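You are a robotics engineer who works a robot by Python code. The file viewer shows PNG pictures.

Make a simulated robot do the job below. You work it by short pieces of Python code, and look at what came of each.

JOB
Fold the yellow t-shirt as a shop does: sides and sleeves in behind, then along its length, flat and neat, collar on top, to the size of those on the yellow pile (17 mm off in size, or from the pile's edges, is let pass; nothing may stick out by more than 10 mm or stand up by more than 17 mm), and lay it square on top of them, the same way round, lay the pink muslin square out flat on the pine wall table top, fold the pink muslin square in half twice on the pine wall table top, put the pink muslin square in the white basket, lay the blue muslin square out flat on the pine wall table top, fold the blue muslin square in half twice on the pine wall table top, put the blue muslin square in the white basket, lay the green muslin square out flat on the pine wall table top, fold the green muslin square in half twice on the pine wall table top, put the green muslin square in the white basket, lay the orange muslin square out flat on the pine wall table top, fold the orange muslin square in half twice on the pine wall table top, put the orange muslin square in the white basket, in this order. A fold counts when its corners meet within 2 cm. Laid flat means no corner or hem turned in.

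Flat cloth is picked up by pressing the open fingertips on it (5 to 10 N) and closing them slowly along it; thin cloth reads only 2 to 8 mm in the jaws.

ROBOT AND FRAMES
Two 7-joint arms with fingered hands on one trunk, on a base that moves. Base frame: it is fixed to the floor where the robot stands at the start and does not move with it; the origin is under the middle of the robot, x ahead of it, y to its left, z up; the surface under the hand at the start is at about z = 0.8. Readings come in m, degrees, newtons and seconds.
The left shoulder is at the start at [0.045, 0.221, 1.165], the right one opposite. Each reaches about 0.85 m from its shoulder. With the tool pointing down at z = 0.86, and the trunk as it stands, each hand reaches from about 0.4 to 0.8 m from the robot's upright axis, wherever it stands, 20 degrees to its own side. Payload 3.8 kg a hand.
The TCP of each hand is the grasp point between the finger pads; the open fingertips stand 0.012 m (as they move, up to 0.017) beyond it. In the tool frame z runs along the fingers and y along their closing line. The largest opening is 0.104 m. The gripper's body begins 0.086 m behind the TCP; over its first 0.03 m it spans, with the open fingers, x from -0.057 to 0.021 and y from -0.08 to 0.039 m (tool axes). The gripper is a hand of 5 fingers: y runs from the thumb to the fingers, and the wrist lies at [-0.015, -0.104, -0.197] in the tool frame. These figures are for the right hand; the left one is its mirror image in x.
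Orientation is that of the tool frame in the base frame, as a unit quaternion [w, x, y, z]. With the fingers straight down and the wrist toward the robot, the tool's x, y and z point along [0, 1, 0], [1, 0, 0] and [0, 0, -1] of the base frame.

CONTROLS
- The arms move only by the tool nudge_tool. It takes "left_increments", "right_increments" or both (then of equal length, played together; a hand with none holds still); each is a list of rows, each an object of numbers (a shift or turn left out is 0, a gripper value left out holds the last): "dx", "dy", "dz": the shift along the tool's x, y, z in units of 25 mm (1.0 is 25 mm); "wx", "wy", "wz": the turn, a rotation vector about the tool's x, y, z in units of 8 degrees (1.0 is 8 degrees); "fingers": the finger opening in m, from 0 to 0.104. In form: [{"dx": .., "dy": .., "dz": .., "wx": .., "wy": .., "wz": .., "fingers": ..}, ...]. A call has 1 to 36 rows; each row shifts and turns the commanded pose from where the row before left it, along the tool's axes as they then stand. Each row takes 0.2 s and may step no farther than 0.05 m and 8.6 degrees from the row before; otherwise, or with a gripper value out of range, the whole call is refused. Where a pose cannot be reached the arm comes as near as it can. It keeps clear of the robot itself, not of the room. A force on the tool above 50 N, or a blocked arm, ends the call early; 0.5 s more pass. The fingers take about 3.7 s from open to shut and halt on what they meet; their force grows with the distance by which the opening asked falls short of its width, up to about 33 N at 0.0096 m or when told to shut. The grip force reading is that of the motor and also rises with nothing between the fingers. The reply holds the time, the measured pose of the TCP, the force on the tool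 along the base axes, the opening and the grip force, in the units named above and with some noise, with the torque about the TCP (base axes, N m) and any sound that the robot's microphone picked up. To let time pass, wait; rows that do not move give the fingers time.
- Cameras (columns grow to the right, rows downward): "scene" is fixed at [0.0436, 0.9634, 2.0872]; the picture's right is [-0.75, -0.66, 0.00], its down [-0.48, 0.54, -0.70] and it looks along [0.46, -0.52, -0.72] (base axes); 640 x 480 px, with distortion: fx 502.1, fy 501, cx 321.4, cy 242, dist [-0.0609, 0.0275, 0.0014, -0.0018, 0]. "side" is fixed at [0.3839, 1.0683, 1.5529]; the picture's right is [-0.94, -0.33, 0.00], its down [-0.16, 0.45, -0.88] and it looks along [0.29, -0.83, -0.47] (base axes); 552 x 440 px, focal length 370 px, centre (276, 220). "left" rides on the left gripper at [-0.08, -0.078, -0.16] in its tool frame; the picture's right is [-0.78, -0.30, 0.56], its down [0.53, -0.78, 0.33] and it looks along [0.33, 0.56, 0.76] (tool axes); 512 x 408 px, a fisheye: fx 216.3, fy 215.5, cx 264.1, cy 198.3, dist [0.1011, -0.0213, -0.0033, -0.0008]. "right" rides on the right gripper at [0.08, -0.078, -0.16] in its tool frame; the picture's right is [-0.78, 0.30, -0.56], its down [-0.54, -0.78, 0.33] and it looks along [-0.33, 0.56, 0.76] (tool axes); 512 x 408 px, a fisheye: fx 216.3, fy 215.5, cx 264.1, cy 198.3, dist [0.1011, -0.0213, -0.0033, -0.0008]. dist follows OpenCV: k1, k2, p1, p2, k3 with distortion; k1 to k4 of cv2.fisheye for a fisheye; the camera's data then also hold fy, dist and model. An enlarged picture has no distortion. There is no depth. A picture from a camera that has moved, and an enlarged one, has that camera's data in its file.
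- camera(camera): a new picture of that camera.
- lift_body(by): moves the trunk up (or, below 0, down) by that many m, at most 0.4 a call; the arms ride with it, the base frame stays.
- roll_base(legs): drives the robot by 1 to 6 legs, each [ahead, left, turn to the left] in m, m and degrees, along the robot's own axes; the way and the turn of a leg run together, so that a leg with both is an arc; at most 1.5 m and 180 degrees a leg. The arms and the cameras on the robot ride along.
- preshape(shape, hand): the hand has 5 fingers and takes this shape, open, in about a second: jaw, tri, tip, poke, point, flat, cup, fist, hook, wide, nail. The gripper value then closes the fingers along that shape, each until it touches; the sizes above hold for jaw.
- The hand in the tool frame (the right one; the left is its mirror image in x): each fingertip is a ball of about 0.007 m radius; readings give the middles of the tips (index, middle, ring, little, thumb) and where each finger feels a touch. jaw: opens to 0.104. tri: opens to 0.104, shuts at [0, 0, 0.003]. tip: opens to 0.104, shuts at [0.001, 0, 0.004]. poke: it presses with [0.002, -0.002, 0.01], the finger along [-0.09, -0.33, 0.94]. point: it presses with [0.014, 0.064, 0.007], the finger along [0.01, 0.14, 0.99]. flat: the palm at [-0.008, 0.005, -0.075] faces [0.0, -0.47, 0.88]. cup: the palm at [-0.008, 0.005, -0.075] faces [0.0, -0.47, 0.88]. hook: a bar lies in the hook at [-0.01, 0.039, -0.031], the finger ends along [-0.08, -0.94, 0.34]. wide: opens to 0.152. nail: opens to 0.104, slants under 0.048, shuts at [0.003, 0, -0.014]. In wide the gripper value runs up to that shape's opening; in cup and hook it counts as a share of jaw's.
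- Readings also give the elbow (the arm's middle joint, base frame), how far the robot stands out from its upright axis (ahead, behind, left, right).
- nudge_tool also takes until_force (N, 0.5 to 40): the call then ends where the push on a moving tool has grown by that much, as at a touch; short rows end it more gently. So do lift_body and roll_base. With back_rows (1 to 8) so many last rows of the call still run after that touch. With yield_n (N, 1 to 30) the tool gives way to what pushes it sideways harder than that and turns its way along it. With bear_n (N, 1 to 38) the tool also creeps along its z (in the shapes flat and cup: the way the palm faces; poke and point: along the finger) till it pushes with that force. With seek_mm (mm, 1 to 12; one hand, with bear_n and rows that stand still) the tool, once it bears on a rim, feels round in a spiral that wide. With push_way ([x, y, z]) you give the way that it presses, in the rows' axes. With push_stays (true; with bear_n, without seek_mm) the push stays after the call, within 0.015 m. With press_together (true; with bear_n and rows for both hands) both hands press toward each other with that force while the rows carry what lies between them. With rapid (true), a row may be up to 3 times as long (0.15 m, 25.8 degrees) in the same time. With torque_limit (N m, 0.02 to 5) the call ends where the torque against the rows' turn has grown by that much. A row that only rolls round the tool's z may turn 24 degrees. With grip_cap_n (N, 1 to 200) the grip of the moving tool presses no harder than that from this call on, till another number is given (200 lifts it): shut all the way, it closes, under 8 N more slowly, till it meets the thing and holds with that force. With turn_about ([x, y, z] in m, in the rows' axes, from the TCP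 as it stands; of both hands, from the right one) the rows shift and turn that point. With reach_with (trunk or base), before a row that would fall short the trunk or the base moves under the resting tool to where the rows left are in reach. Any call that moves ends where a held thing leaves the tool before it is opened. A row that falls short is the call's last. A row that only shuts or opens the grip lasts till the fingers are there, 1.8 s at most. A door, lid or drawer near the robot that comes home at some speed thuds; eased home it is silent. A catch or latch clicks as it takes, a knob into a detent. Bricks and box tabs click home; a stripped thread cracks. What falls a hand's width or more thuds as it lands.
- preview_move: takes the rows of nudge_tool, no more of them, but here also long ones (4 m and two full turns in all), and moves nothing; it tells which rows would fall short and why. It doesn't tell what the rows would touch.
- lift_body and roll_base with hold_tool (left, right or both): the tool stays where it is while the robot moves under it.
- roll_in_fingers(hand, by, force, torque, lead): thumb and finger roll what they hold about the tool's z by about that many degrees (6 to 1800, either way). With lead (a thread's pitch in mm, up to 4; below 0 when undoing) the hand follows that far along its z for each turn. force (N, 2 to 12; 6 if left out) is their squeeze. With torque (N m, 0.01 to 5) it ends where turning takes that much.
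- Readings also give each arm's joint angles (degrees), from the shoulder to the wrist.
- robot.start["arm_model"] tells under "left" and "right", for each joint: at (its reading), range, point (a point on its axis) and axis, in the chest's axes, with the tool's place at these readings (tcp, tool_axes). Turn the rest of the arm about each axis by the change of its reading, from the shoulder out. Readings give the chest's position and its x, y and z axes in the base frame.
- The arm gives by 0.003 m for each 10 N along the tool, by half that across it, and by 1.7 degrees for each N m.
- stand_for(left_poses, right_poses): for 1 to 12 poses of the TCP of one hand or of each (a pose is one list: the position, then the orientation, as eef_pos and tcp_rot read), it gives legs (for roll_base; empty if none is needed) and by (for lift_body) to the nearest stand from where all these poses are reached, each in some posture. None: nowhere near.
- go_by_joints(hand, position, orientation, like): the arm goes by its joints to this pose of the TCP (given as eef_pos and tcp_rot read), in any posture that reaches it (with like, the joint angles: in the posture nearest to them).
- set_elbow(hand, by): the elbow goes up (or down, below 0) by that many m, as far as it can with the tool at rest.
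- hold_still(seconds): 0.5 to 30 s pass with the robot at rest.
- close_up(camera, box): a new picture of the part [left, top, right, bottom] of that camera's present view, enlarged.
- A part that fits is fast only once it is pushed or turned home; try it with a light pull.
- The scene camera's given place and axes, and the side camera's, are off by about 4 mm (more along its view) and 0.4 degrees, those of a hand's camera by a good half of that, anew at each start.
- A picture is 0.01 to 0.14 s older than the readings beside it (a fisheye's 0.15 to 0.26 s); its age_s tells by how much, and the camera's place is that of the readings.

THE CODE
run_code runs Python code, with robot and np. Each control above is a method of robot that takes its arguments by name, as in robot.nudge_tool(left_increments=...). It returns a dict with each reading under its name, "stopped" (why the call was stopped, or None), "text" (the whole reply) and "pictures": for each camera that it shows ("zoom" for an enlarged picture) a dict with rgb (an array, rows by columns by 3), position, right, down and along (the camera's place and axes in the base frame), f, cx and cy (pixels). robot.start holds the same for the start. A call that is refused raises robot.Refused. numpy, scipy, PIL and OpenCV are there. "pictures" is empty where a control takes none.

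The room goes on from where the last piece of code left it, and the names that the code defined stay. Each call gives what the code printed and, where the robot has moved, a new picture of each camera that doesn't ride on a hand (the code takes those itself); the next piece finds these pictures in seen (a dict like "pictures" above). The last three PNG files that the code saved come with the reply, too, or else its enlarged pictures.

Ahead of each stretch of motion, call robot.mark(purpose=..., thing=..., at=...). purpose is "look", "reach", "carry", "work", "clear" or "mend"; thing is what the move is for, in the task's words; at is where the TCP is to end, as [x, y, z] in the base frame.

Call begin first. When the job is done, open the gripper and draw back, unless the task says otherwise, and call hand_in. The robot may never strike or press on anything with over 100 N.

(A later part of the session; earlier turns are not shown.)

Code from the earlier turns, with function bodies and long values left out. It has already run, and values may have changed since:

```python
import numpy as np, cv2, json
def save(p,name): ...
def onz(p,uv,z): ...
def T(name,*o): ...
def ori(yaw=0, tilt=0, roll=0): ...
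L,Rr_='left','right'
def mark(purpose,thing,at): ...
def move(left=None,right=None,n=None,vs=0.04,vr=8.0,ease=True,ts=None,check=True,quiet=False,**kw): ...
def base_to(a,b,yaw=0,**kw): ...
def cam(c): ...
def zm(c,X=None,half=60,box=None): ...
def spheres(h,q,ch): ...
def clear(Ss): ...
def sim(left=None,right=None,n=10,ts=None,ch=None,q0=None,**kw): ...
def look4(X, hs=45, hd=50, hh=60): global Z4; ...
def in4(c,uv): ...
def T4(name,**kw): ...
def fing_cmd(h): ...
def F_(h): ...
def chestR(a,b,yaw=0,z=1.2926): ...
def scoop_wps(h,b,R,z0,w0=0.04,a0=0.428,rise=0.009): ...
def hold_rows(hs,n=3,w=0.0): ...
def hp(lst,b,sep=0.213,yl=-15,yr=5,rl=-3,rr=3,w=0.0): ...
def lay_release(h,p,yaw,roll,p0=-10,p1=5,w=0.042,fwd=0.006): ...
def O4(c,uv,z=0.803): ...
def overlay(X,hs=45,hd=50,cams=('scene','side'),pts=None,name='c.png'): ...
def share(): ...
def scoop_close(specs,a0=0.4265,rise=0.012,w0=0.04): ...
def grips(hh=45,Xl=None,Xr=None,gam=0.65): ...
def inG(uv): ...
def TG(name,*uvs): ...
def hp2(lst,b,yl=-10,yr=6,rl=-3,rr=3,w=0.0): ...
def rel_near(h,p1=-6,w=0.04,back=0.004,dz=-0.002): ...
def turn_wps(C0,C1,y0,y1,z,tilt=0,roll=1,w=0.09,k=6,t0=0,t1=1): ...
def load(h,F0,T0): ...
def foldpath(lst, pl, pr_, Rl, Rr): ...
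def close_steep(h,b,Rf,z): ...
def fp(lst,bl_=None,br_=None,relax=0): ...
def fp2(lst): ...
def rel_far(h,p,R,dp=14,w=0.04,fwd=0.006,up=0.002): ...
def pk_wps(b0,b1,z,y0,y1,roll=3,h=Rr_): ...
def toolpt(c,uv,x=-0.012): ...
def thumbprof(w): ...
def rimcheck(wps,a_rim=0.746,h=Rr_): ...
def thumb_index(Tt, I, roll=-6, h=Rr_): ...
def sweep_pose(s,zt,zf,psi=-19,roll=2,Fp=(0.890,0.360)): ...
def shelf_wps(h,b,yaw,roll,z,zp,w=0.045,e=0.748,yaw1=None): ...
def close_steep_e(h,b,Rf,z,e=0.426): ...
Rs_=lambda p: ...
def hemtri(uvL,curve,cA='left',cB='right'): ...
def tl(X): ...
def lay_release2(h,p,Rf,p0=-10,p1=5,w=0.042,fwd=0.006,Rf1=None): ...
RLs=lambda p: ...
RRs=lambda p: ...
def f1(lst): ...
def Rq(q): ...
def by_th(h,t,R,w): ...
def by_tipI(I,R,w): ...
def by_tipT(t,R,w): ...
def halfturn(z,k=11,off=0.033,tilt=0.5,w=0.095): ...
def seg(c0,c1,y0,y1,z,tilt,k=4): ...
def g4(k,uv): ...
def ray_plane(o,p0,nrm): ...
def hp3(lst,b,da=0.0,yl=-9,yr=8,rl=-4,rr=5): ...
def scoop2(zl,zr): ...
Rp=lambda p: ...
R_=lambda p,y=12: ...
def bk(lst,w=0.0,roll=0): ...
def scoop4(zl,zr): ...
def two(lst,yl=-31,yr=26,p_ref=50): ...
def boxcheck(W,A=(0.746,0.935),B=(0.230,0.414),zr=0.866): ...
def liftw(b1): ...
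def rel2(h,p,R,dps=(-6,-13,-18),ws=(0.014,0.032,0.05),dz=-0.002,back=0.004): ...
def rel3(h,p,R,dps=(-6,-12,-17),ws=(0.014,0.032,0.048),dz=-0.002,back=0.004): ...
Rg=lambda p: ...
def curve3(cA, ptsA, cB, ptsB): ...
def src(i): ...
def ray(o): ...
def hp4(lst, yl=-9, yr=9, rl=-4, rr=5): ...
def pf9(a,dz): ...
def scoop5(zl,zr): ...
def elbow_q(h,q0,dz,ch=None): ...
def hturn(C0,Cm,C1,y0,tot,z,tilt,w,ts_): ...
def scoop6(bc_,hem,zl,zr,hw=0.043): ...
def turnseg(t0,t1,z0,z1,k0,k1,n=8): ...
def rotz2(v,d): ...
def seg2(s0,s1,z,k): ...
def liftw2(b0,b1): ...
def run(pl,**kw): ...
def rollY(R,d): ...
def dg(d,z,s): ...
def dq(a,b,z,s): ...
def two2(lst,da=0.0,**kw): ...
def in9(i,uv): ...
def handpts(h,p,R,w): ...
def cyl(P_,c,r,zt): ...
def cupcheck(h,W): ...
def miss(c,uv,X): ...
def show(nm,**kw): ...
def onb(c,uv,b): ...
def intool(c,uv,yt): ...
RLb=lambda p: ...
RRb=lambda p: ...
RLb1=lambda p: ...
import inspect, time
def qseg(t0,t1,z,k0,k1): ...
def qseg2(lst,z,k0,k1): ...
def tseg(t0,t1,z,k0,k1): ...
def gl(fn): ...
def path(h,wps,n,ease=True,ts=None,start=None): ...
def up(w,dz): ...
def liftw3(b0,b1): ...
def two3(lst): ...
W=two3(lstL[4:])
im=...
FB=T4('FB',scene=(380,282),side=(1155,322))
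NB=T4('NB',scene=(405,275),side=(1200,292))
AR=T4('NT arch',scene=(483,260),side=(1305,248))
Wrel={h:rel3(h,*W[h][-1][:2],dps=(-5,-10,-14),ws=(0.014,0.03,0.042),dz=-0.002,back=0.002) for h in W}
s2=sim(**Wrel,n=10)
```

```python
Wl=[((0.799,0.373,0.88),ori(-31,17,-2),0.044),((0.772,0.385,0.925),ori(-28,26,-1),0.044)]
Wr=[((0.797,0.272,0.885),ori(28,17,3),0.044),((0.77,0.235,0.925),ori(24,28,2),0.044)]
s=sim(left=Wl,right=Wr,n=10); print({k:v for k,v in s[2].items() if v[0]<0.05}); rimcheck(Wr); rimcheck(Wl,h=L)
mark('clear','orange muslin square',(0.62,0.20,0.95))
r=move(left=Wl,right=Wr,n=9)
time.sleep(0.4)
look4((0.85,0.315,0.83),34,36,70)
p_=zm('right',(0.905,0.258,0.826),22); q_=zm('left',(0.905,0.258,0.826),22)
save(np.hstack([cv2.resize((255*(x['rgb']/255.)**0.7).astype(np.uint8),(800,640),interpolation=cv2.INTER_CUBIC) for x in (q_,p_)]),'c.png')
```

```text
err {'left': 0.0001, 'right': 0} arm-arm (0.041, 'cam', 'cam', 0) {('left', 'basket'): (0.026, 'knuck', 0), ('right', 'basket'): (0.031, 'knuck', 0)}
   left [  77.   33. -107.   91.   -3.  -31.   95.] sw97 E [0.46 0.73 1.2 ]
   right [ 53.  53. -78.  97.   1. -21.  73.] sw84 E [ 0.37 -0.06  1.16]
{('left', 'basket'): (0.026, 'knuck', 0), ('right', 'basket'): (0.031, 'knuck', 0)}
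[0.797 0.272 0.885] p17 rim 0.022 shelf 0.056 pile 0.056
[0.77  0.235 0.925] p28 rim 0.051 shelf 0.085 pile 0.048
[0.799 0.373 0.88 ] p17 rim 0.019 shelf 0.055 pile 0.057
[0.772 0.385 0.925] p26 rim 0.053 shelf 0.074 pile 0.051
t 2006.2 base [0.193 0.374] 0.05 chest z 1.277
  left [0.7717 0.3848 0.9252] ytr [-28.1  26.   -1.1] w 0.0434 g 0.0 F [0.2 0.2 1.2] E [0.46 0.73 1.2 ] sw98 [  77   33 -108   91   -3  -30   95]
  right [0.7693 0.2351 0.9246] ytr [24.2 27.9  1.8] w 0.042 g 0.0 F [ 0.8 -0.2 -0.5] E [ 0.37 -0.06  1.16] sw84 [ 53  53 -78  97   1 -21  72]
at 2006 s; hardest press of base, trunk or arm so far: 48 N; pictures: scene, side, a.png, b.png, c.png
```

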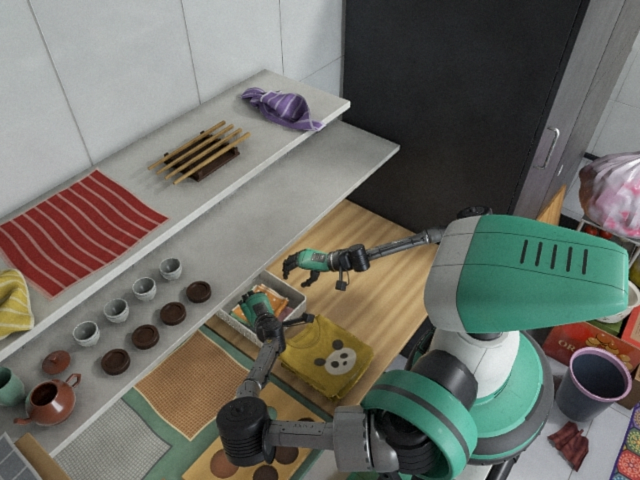

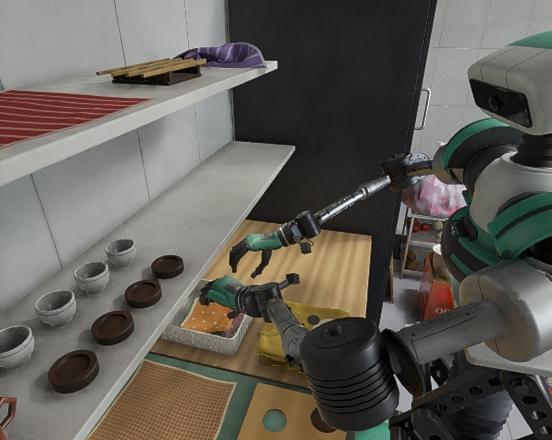

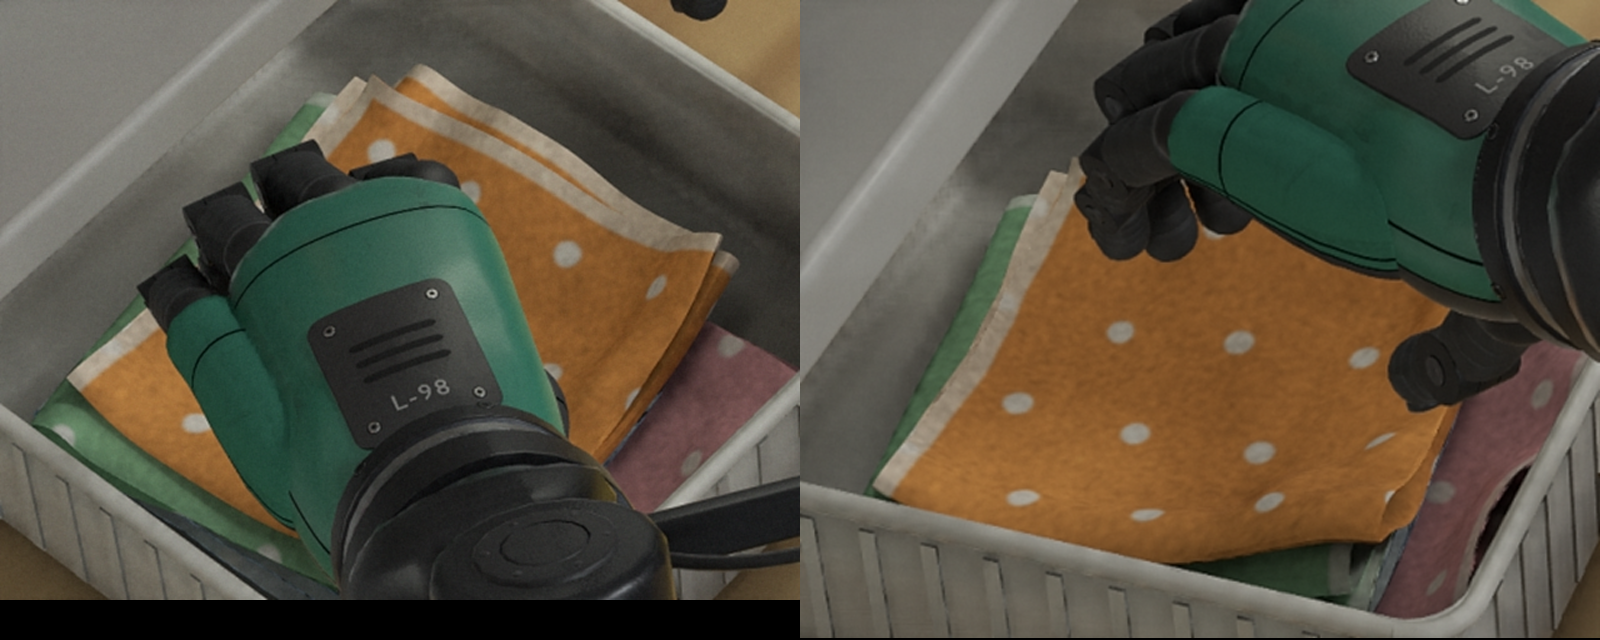

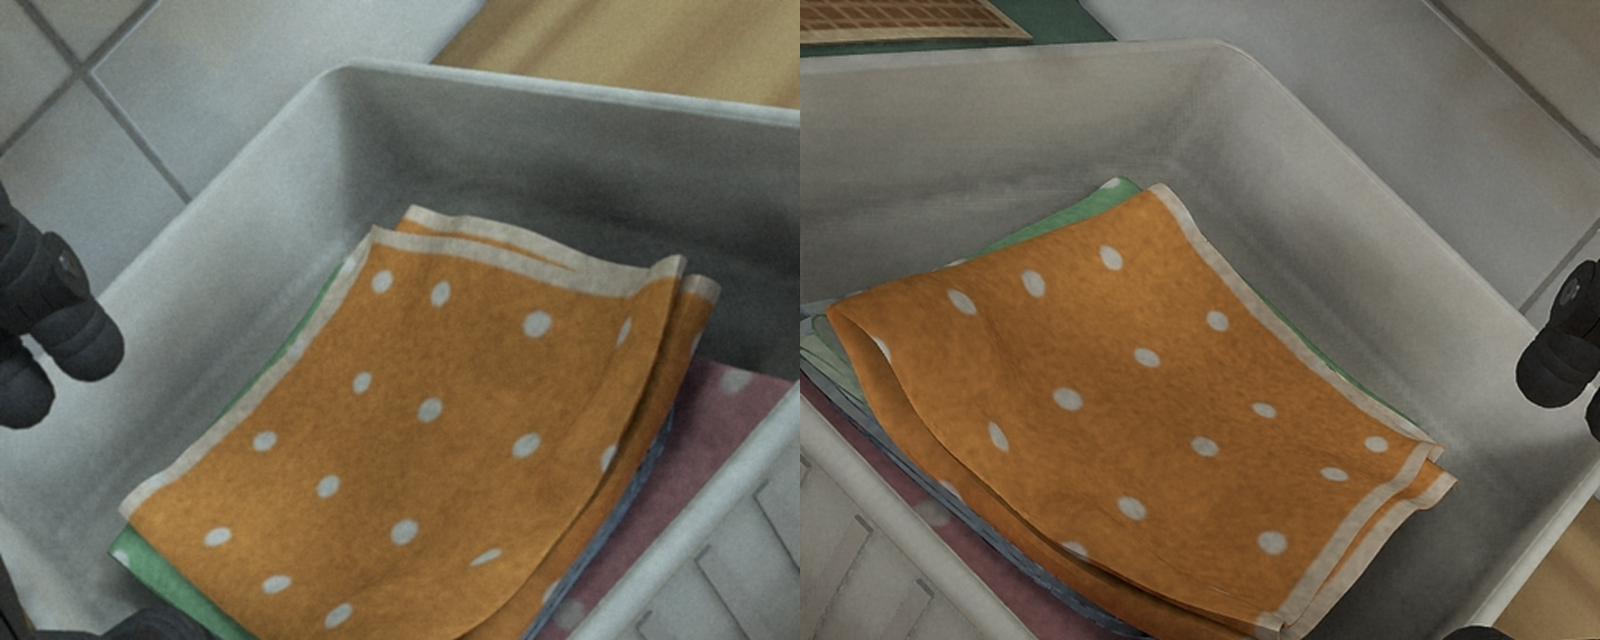

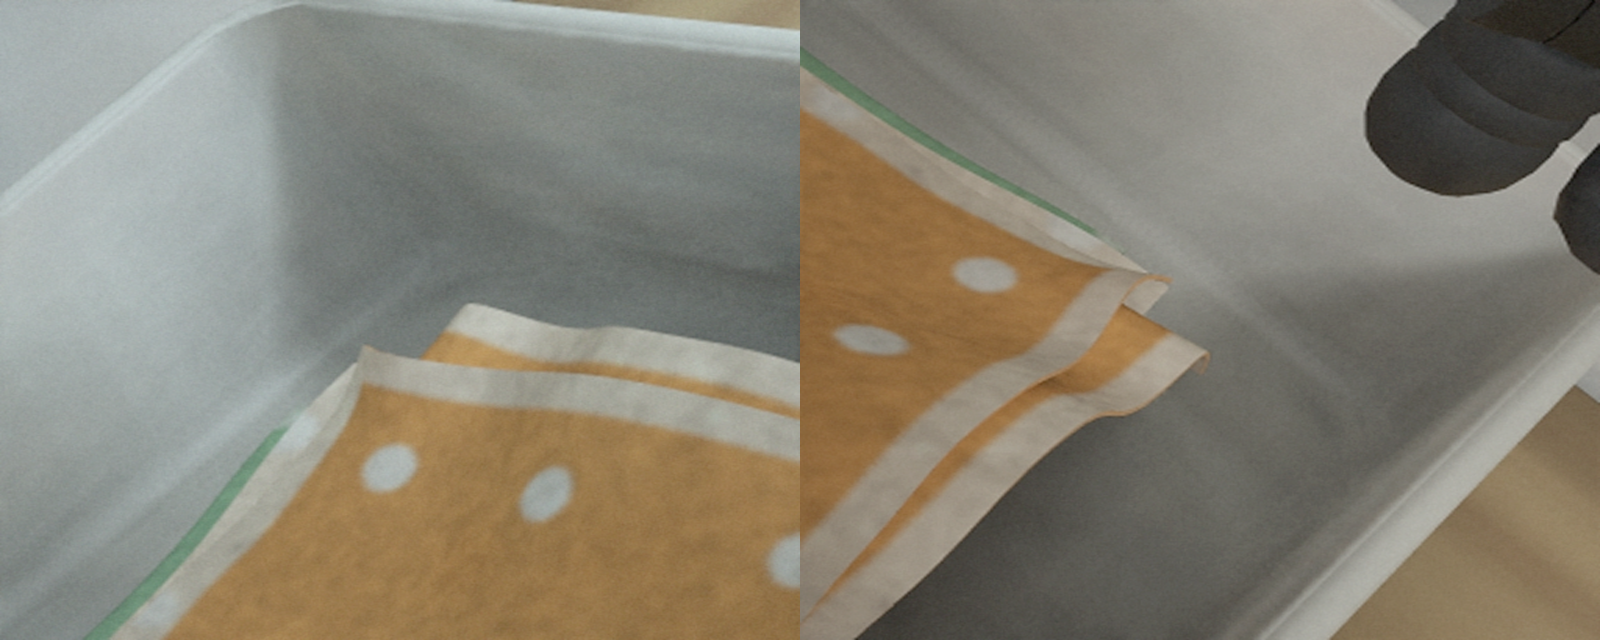

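```python
f_=lambda P,uv:(P,(uv[0]*P['rgb'].shape[1]/800,uv[1]*P['rgb'].shape[0]/640))
AR=T('NT apex',f_(q_,(472,304)),f_(p_,(409,355)),in4('scene',(421,65))); NB=T('NB',f_(q_,(363,345)),f_(p_,(371,277)),in4('scene',(373,75))); FB=T('FB',f_(p_,(367,290)),in4('scene',(355,76)),in4('side',(1053,171)))
for z in (0.829,0.826,0.823,0.82,0.817):
    X=onz(*f_(p_,(406,374)),z); print(z,X.round(4),'from apex %.4f'%np.linalg.norm(X-AR),'to FB %.4f'%np.linalg.norm(X-FB),'to NB %.4f'%np.linalg.norm(X-NB))
for z in (0.826,0.823,0.82): print('FB on right ray',onz(*f_(p_,(367,290)),z).round(4))
```

```text
NT apex [0.9012 0.252  0.8261] [array([-14.6,   3.2]), array([15.8,  5.1]), array([4.4, 8.2])]
NB [0.9086 0.2638 0.8275] [array([-12.4,   2.3]), array([15.7,  4.3]), array([3.7, 8.5])]
FB [0.9168 0.2641 0.8222] [array([19.5, -5.9]), array([1.4, 6.9]), array([1.2, 4.2])]
0.829 [0.8909 0.2529 0.829 ] from apex 0.0107 to FB 0.0290 to NB 0.0208
0.826 [0.8952 0.253  0.826 ] from apex 0.0061 to FB 0.0245 to NB 0.0173
0.823 [0.8994 0.2531 0.823 ] from apex 0.0038 to FB 0.0205 to NB 0.0147
0.82 [0.9037 0.2532 0.82  ] from apex 0.0067 to FB 0.0171 to NB 0.0138
0.817 [0.9079 0.2534 0.817 ] from apex 0.0114 to FB 0.0148 to NB 0.0148
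FB on right ray [0.9051 0.2654 0.826 ]
FB on right ray [0.9095 0.2657 0.823 ]
FB on right ray [0.9139 0.266  0.82  ]
at 2006 s; hardest press of base, trunk or arm so far: 48 N; pictures: none, as the robot has not moved
```

```python
Wl=[((0.70,0.398,0.958),ori(-23,28,0),0.055),((0.63,0.41,1.0),ori(-17,26,0),0.07)]
Wr=[((0.70,0.215,0.955),ori(21,30,1),0.055),((0.63,0.195,0.995),ori(17,28,0),0.07)]
s=sim(left=Wl,right=Wr,n=10); print({k:v for k,v in s[2].items() if v[0]<0.06})
ch=chestR(-0.03,0.374,0,1.278)
print({h:{k:v for k,v in clear(spheres(h,s[3][h],ch)).items() if v[0]<0.08} for h in (L,Rr_)})
if max(s[0].values())<0.001 and min(v[0] for v in s[2].values())>0.015:
    mark('clear','orange muslin square',(0.41,0.195,0.995))
    r=move(left=Wl,right=Wr,n=9,quiet=True)
    r=base_to(-0.03,0.374,0)
    time.sleep(0.5)
    look4((0.70,0.33,0.85),75,80,130)
    a_,b_=robot.start['pictures']['scene']['rgb'],cam('scene')['rgb']
    save(np.hstack([cv2.resize(x,(960,720),interpolation=cv2.INTER_CUBIC) for x in (a_,b_)]),'c.png')
```

```text
err {'left': 0, 'right': 0} arm-arm (0.089, 'cam', 'cam', 0) {}
   left [  79.   47. -107.  131.   -0.  -67.   94.] sw90 E [0.42 0.79 1.22]
   right [ 40.  79. -70. 136.  -8. -40.  84.] sw90 E [ 0.27 -0.13  1.22]
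{('left', 'shelf'): (0.052, 'palm', 1), ('right', 'shelf'): (0.058, 'palm', 0)}
{'left': {}, 'right': {}}
t 2010.5 base [-0.032  0.375] 0.25 chest z 1.278
  left [0.4037 0.409  1.0011] ytr [-17.   26.1   0.3] w 0.0683 g 0.1 F [0.1 0.4 1. ] E [0.2  0.79 1.22] sw90 [  80   47 -108  131    0  -67   94]
  right [0.4043 0.1941 0.996 ] ytr [17.1 28.   0. ] w 0.0717 g 0.0 F [ 0.7 -0.2 -0.2] E [ 0.05 -0.13  1.22] sw90 [ 40  79 -70 135  -7 -40  83]
at 2010 s; hardest press of base, trunk or arm so far: 48 N; pictures: scene, side, a.png, b.png, c.png
```

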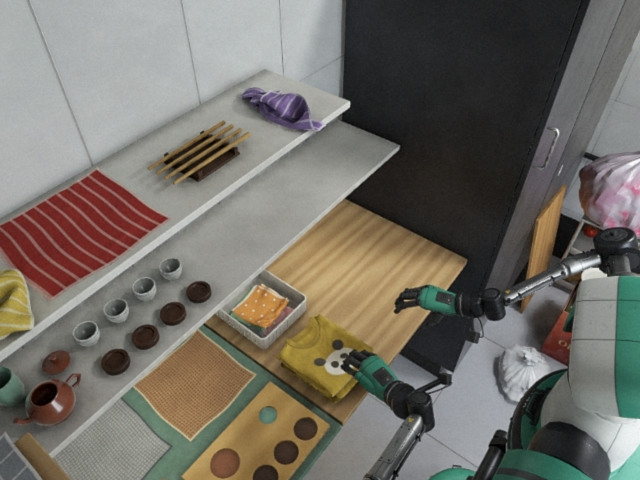

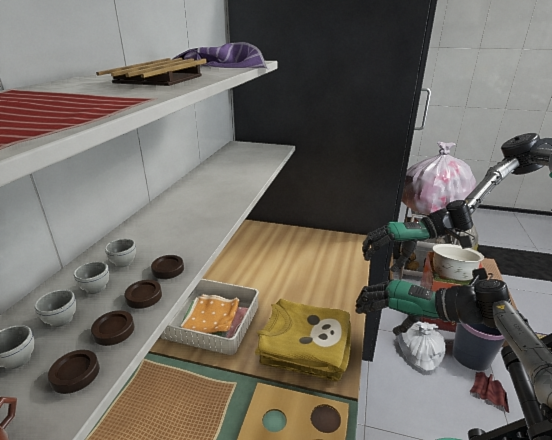

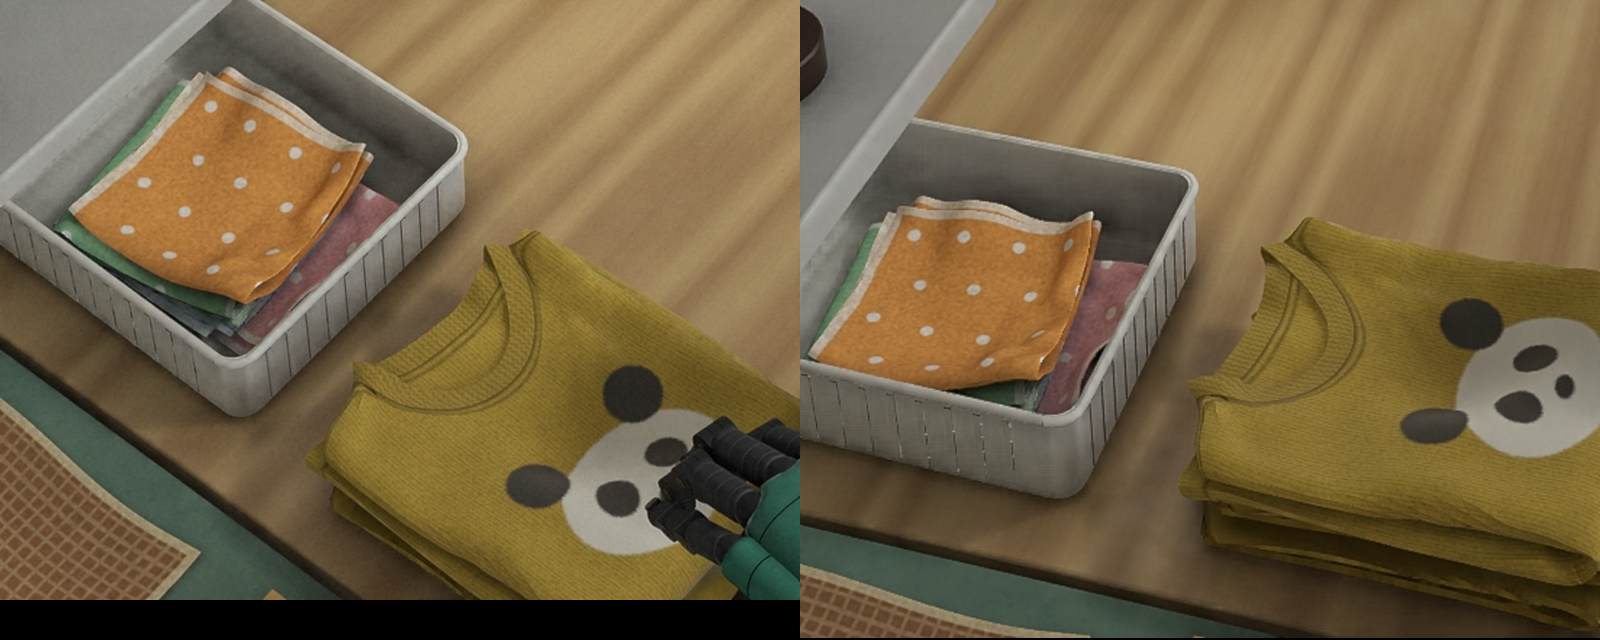

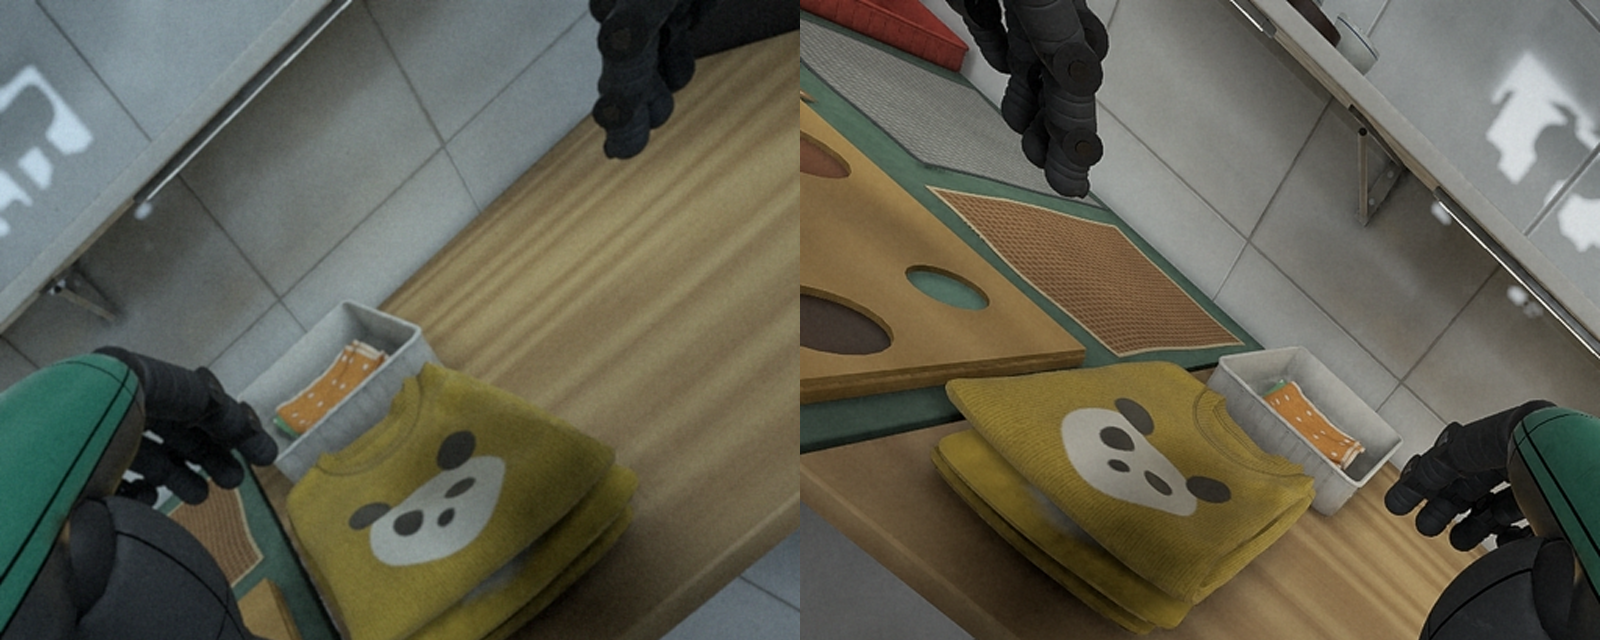

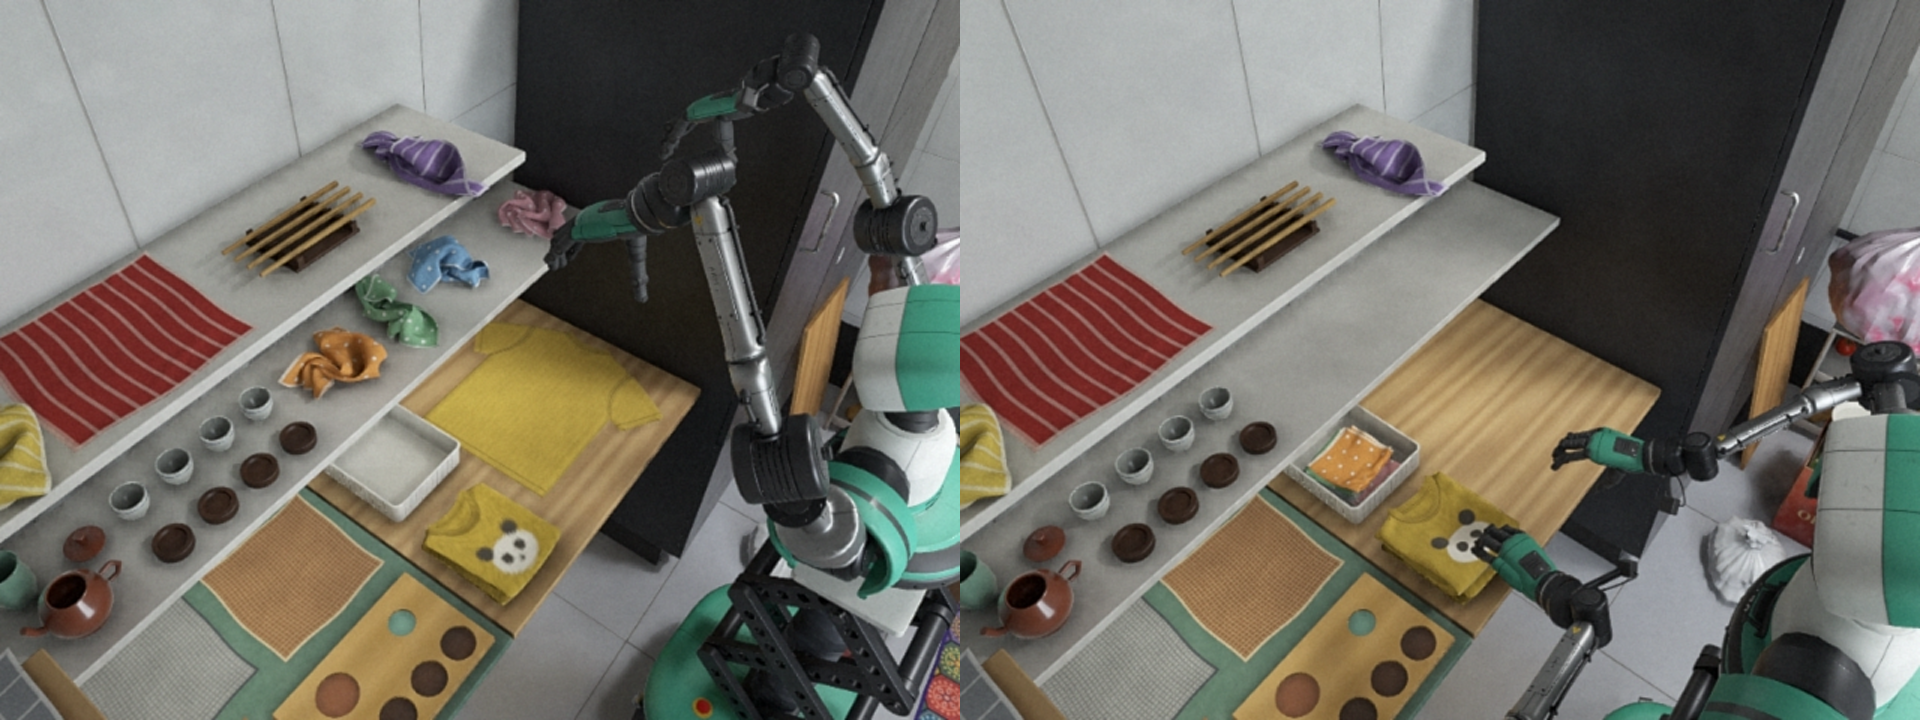

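```python
look4((0.908,0.262,0.828),9,8,14)
p1=zm('side',(0.575,0.345,0.86),58); p2=zm('right',(0.575,0.345,0.86),95)
save(np.hstack([cv2.resize(x['rgb'],(800,640),interpolation=cv2.INTER_CUBIC) for x in (p1,p2)]),'c.png')
```

```text
at 2010 s; hardest press of base, trunk or arm so far: 48 N; pictures: a.png, b.png, c.png
```

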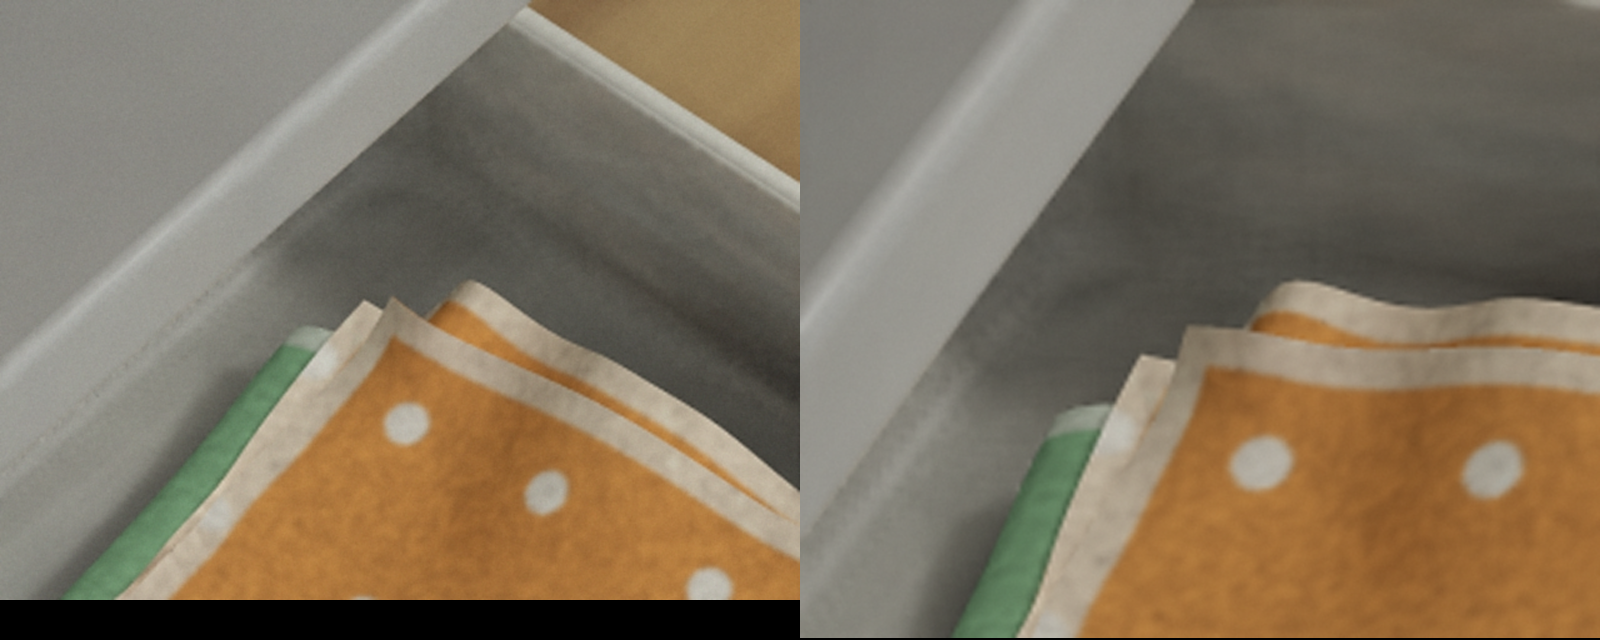

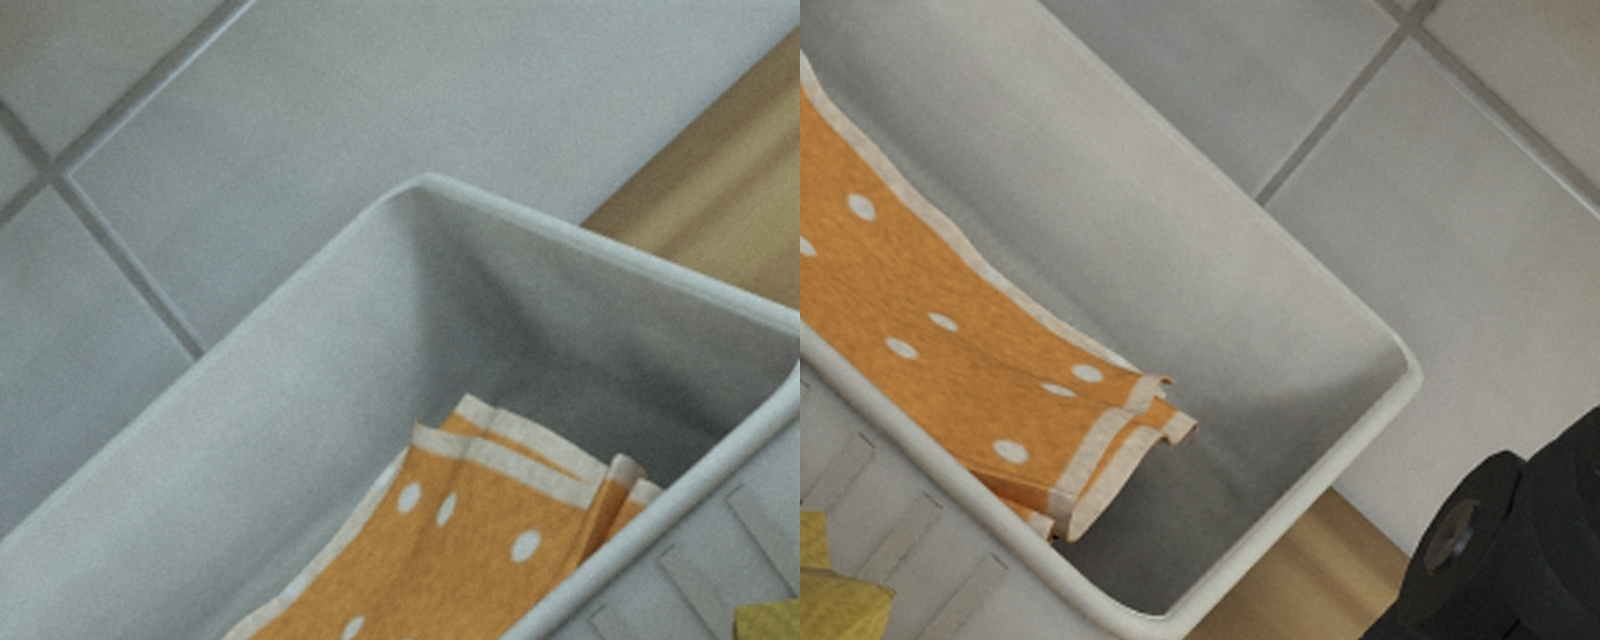

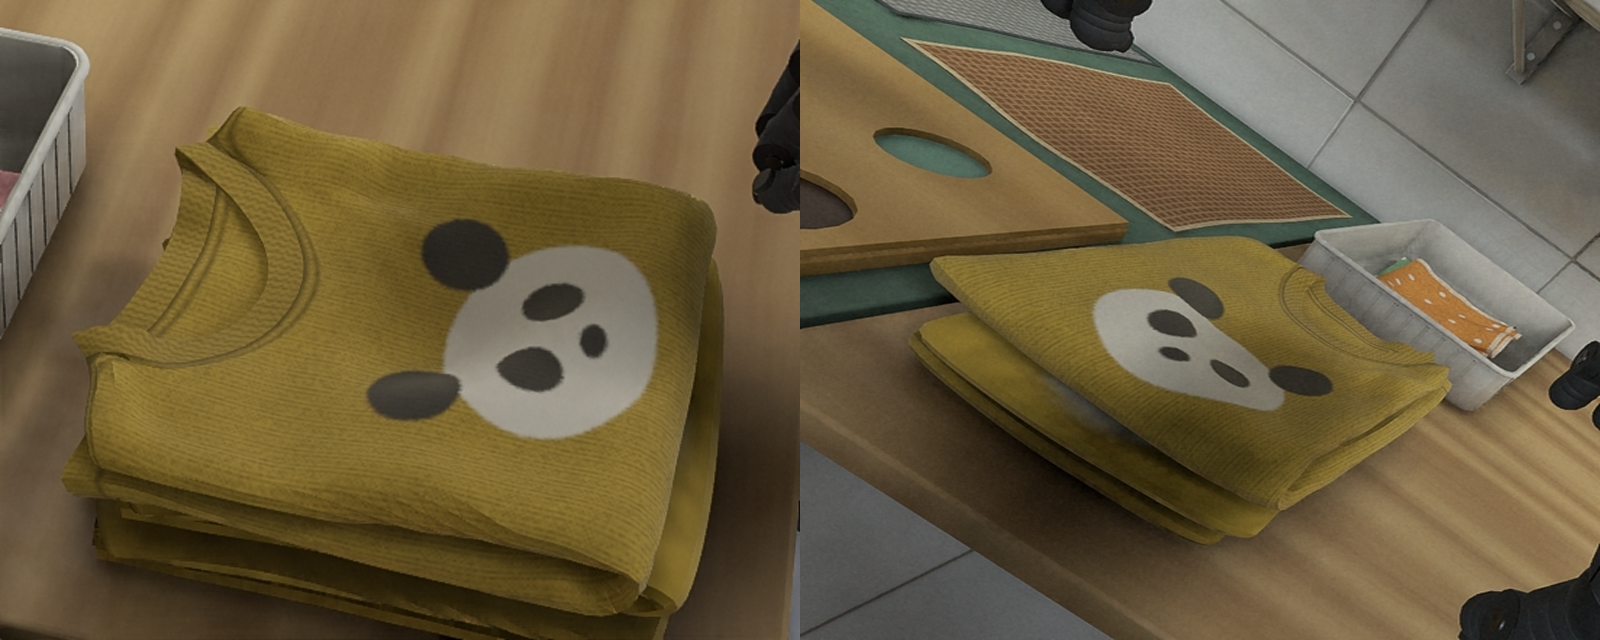

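Request:
hand_in()

```text
Handed in.
```

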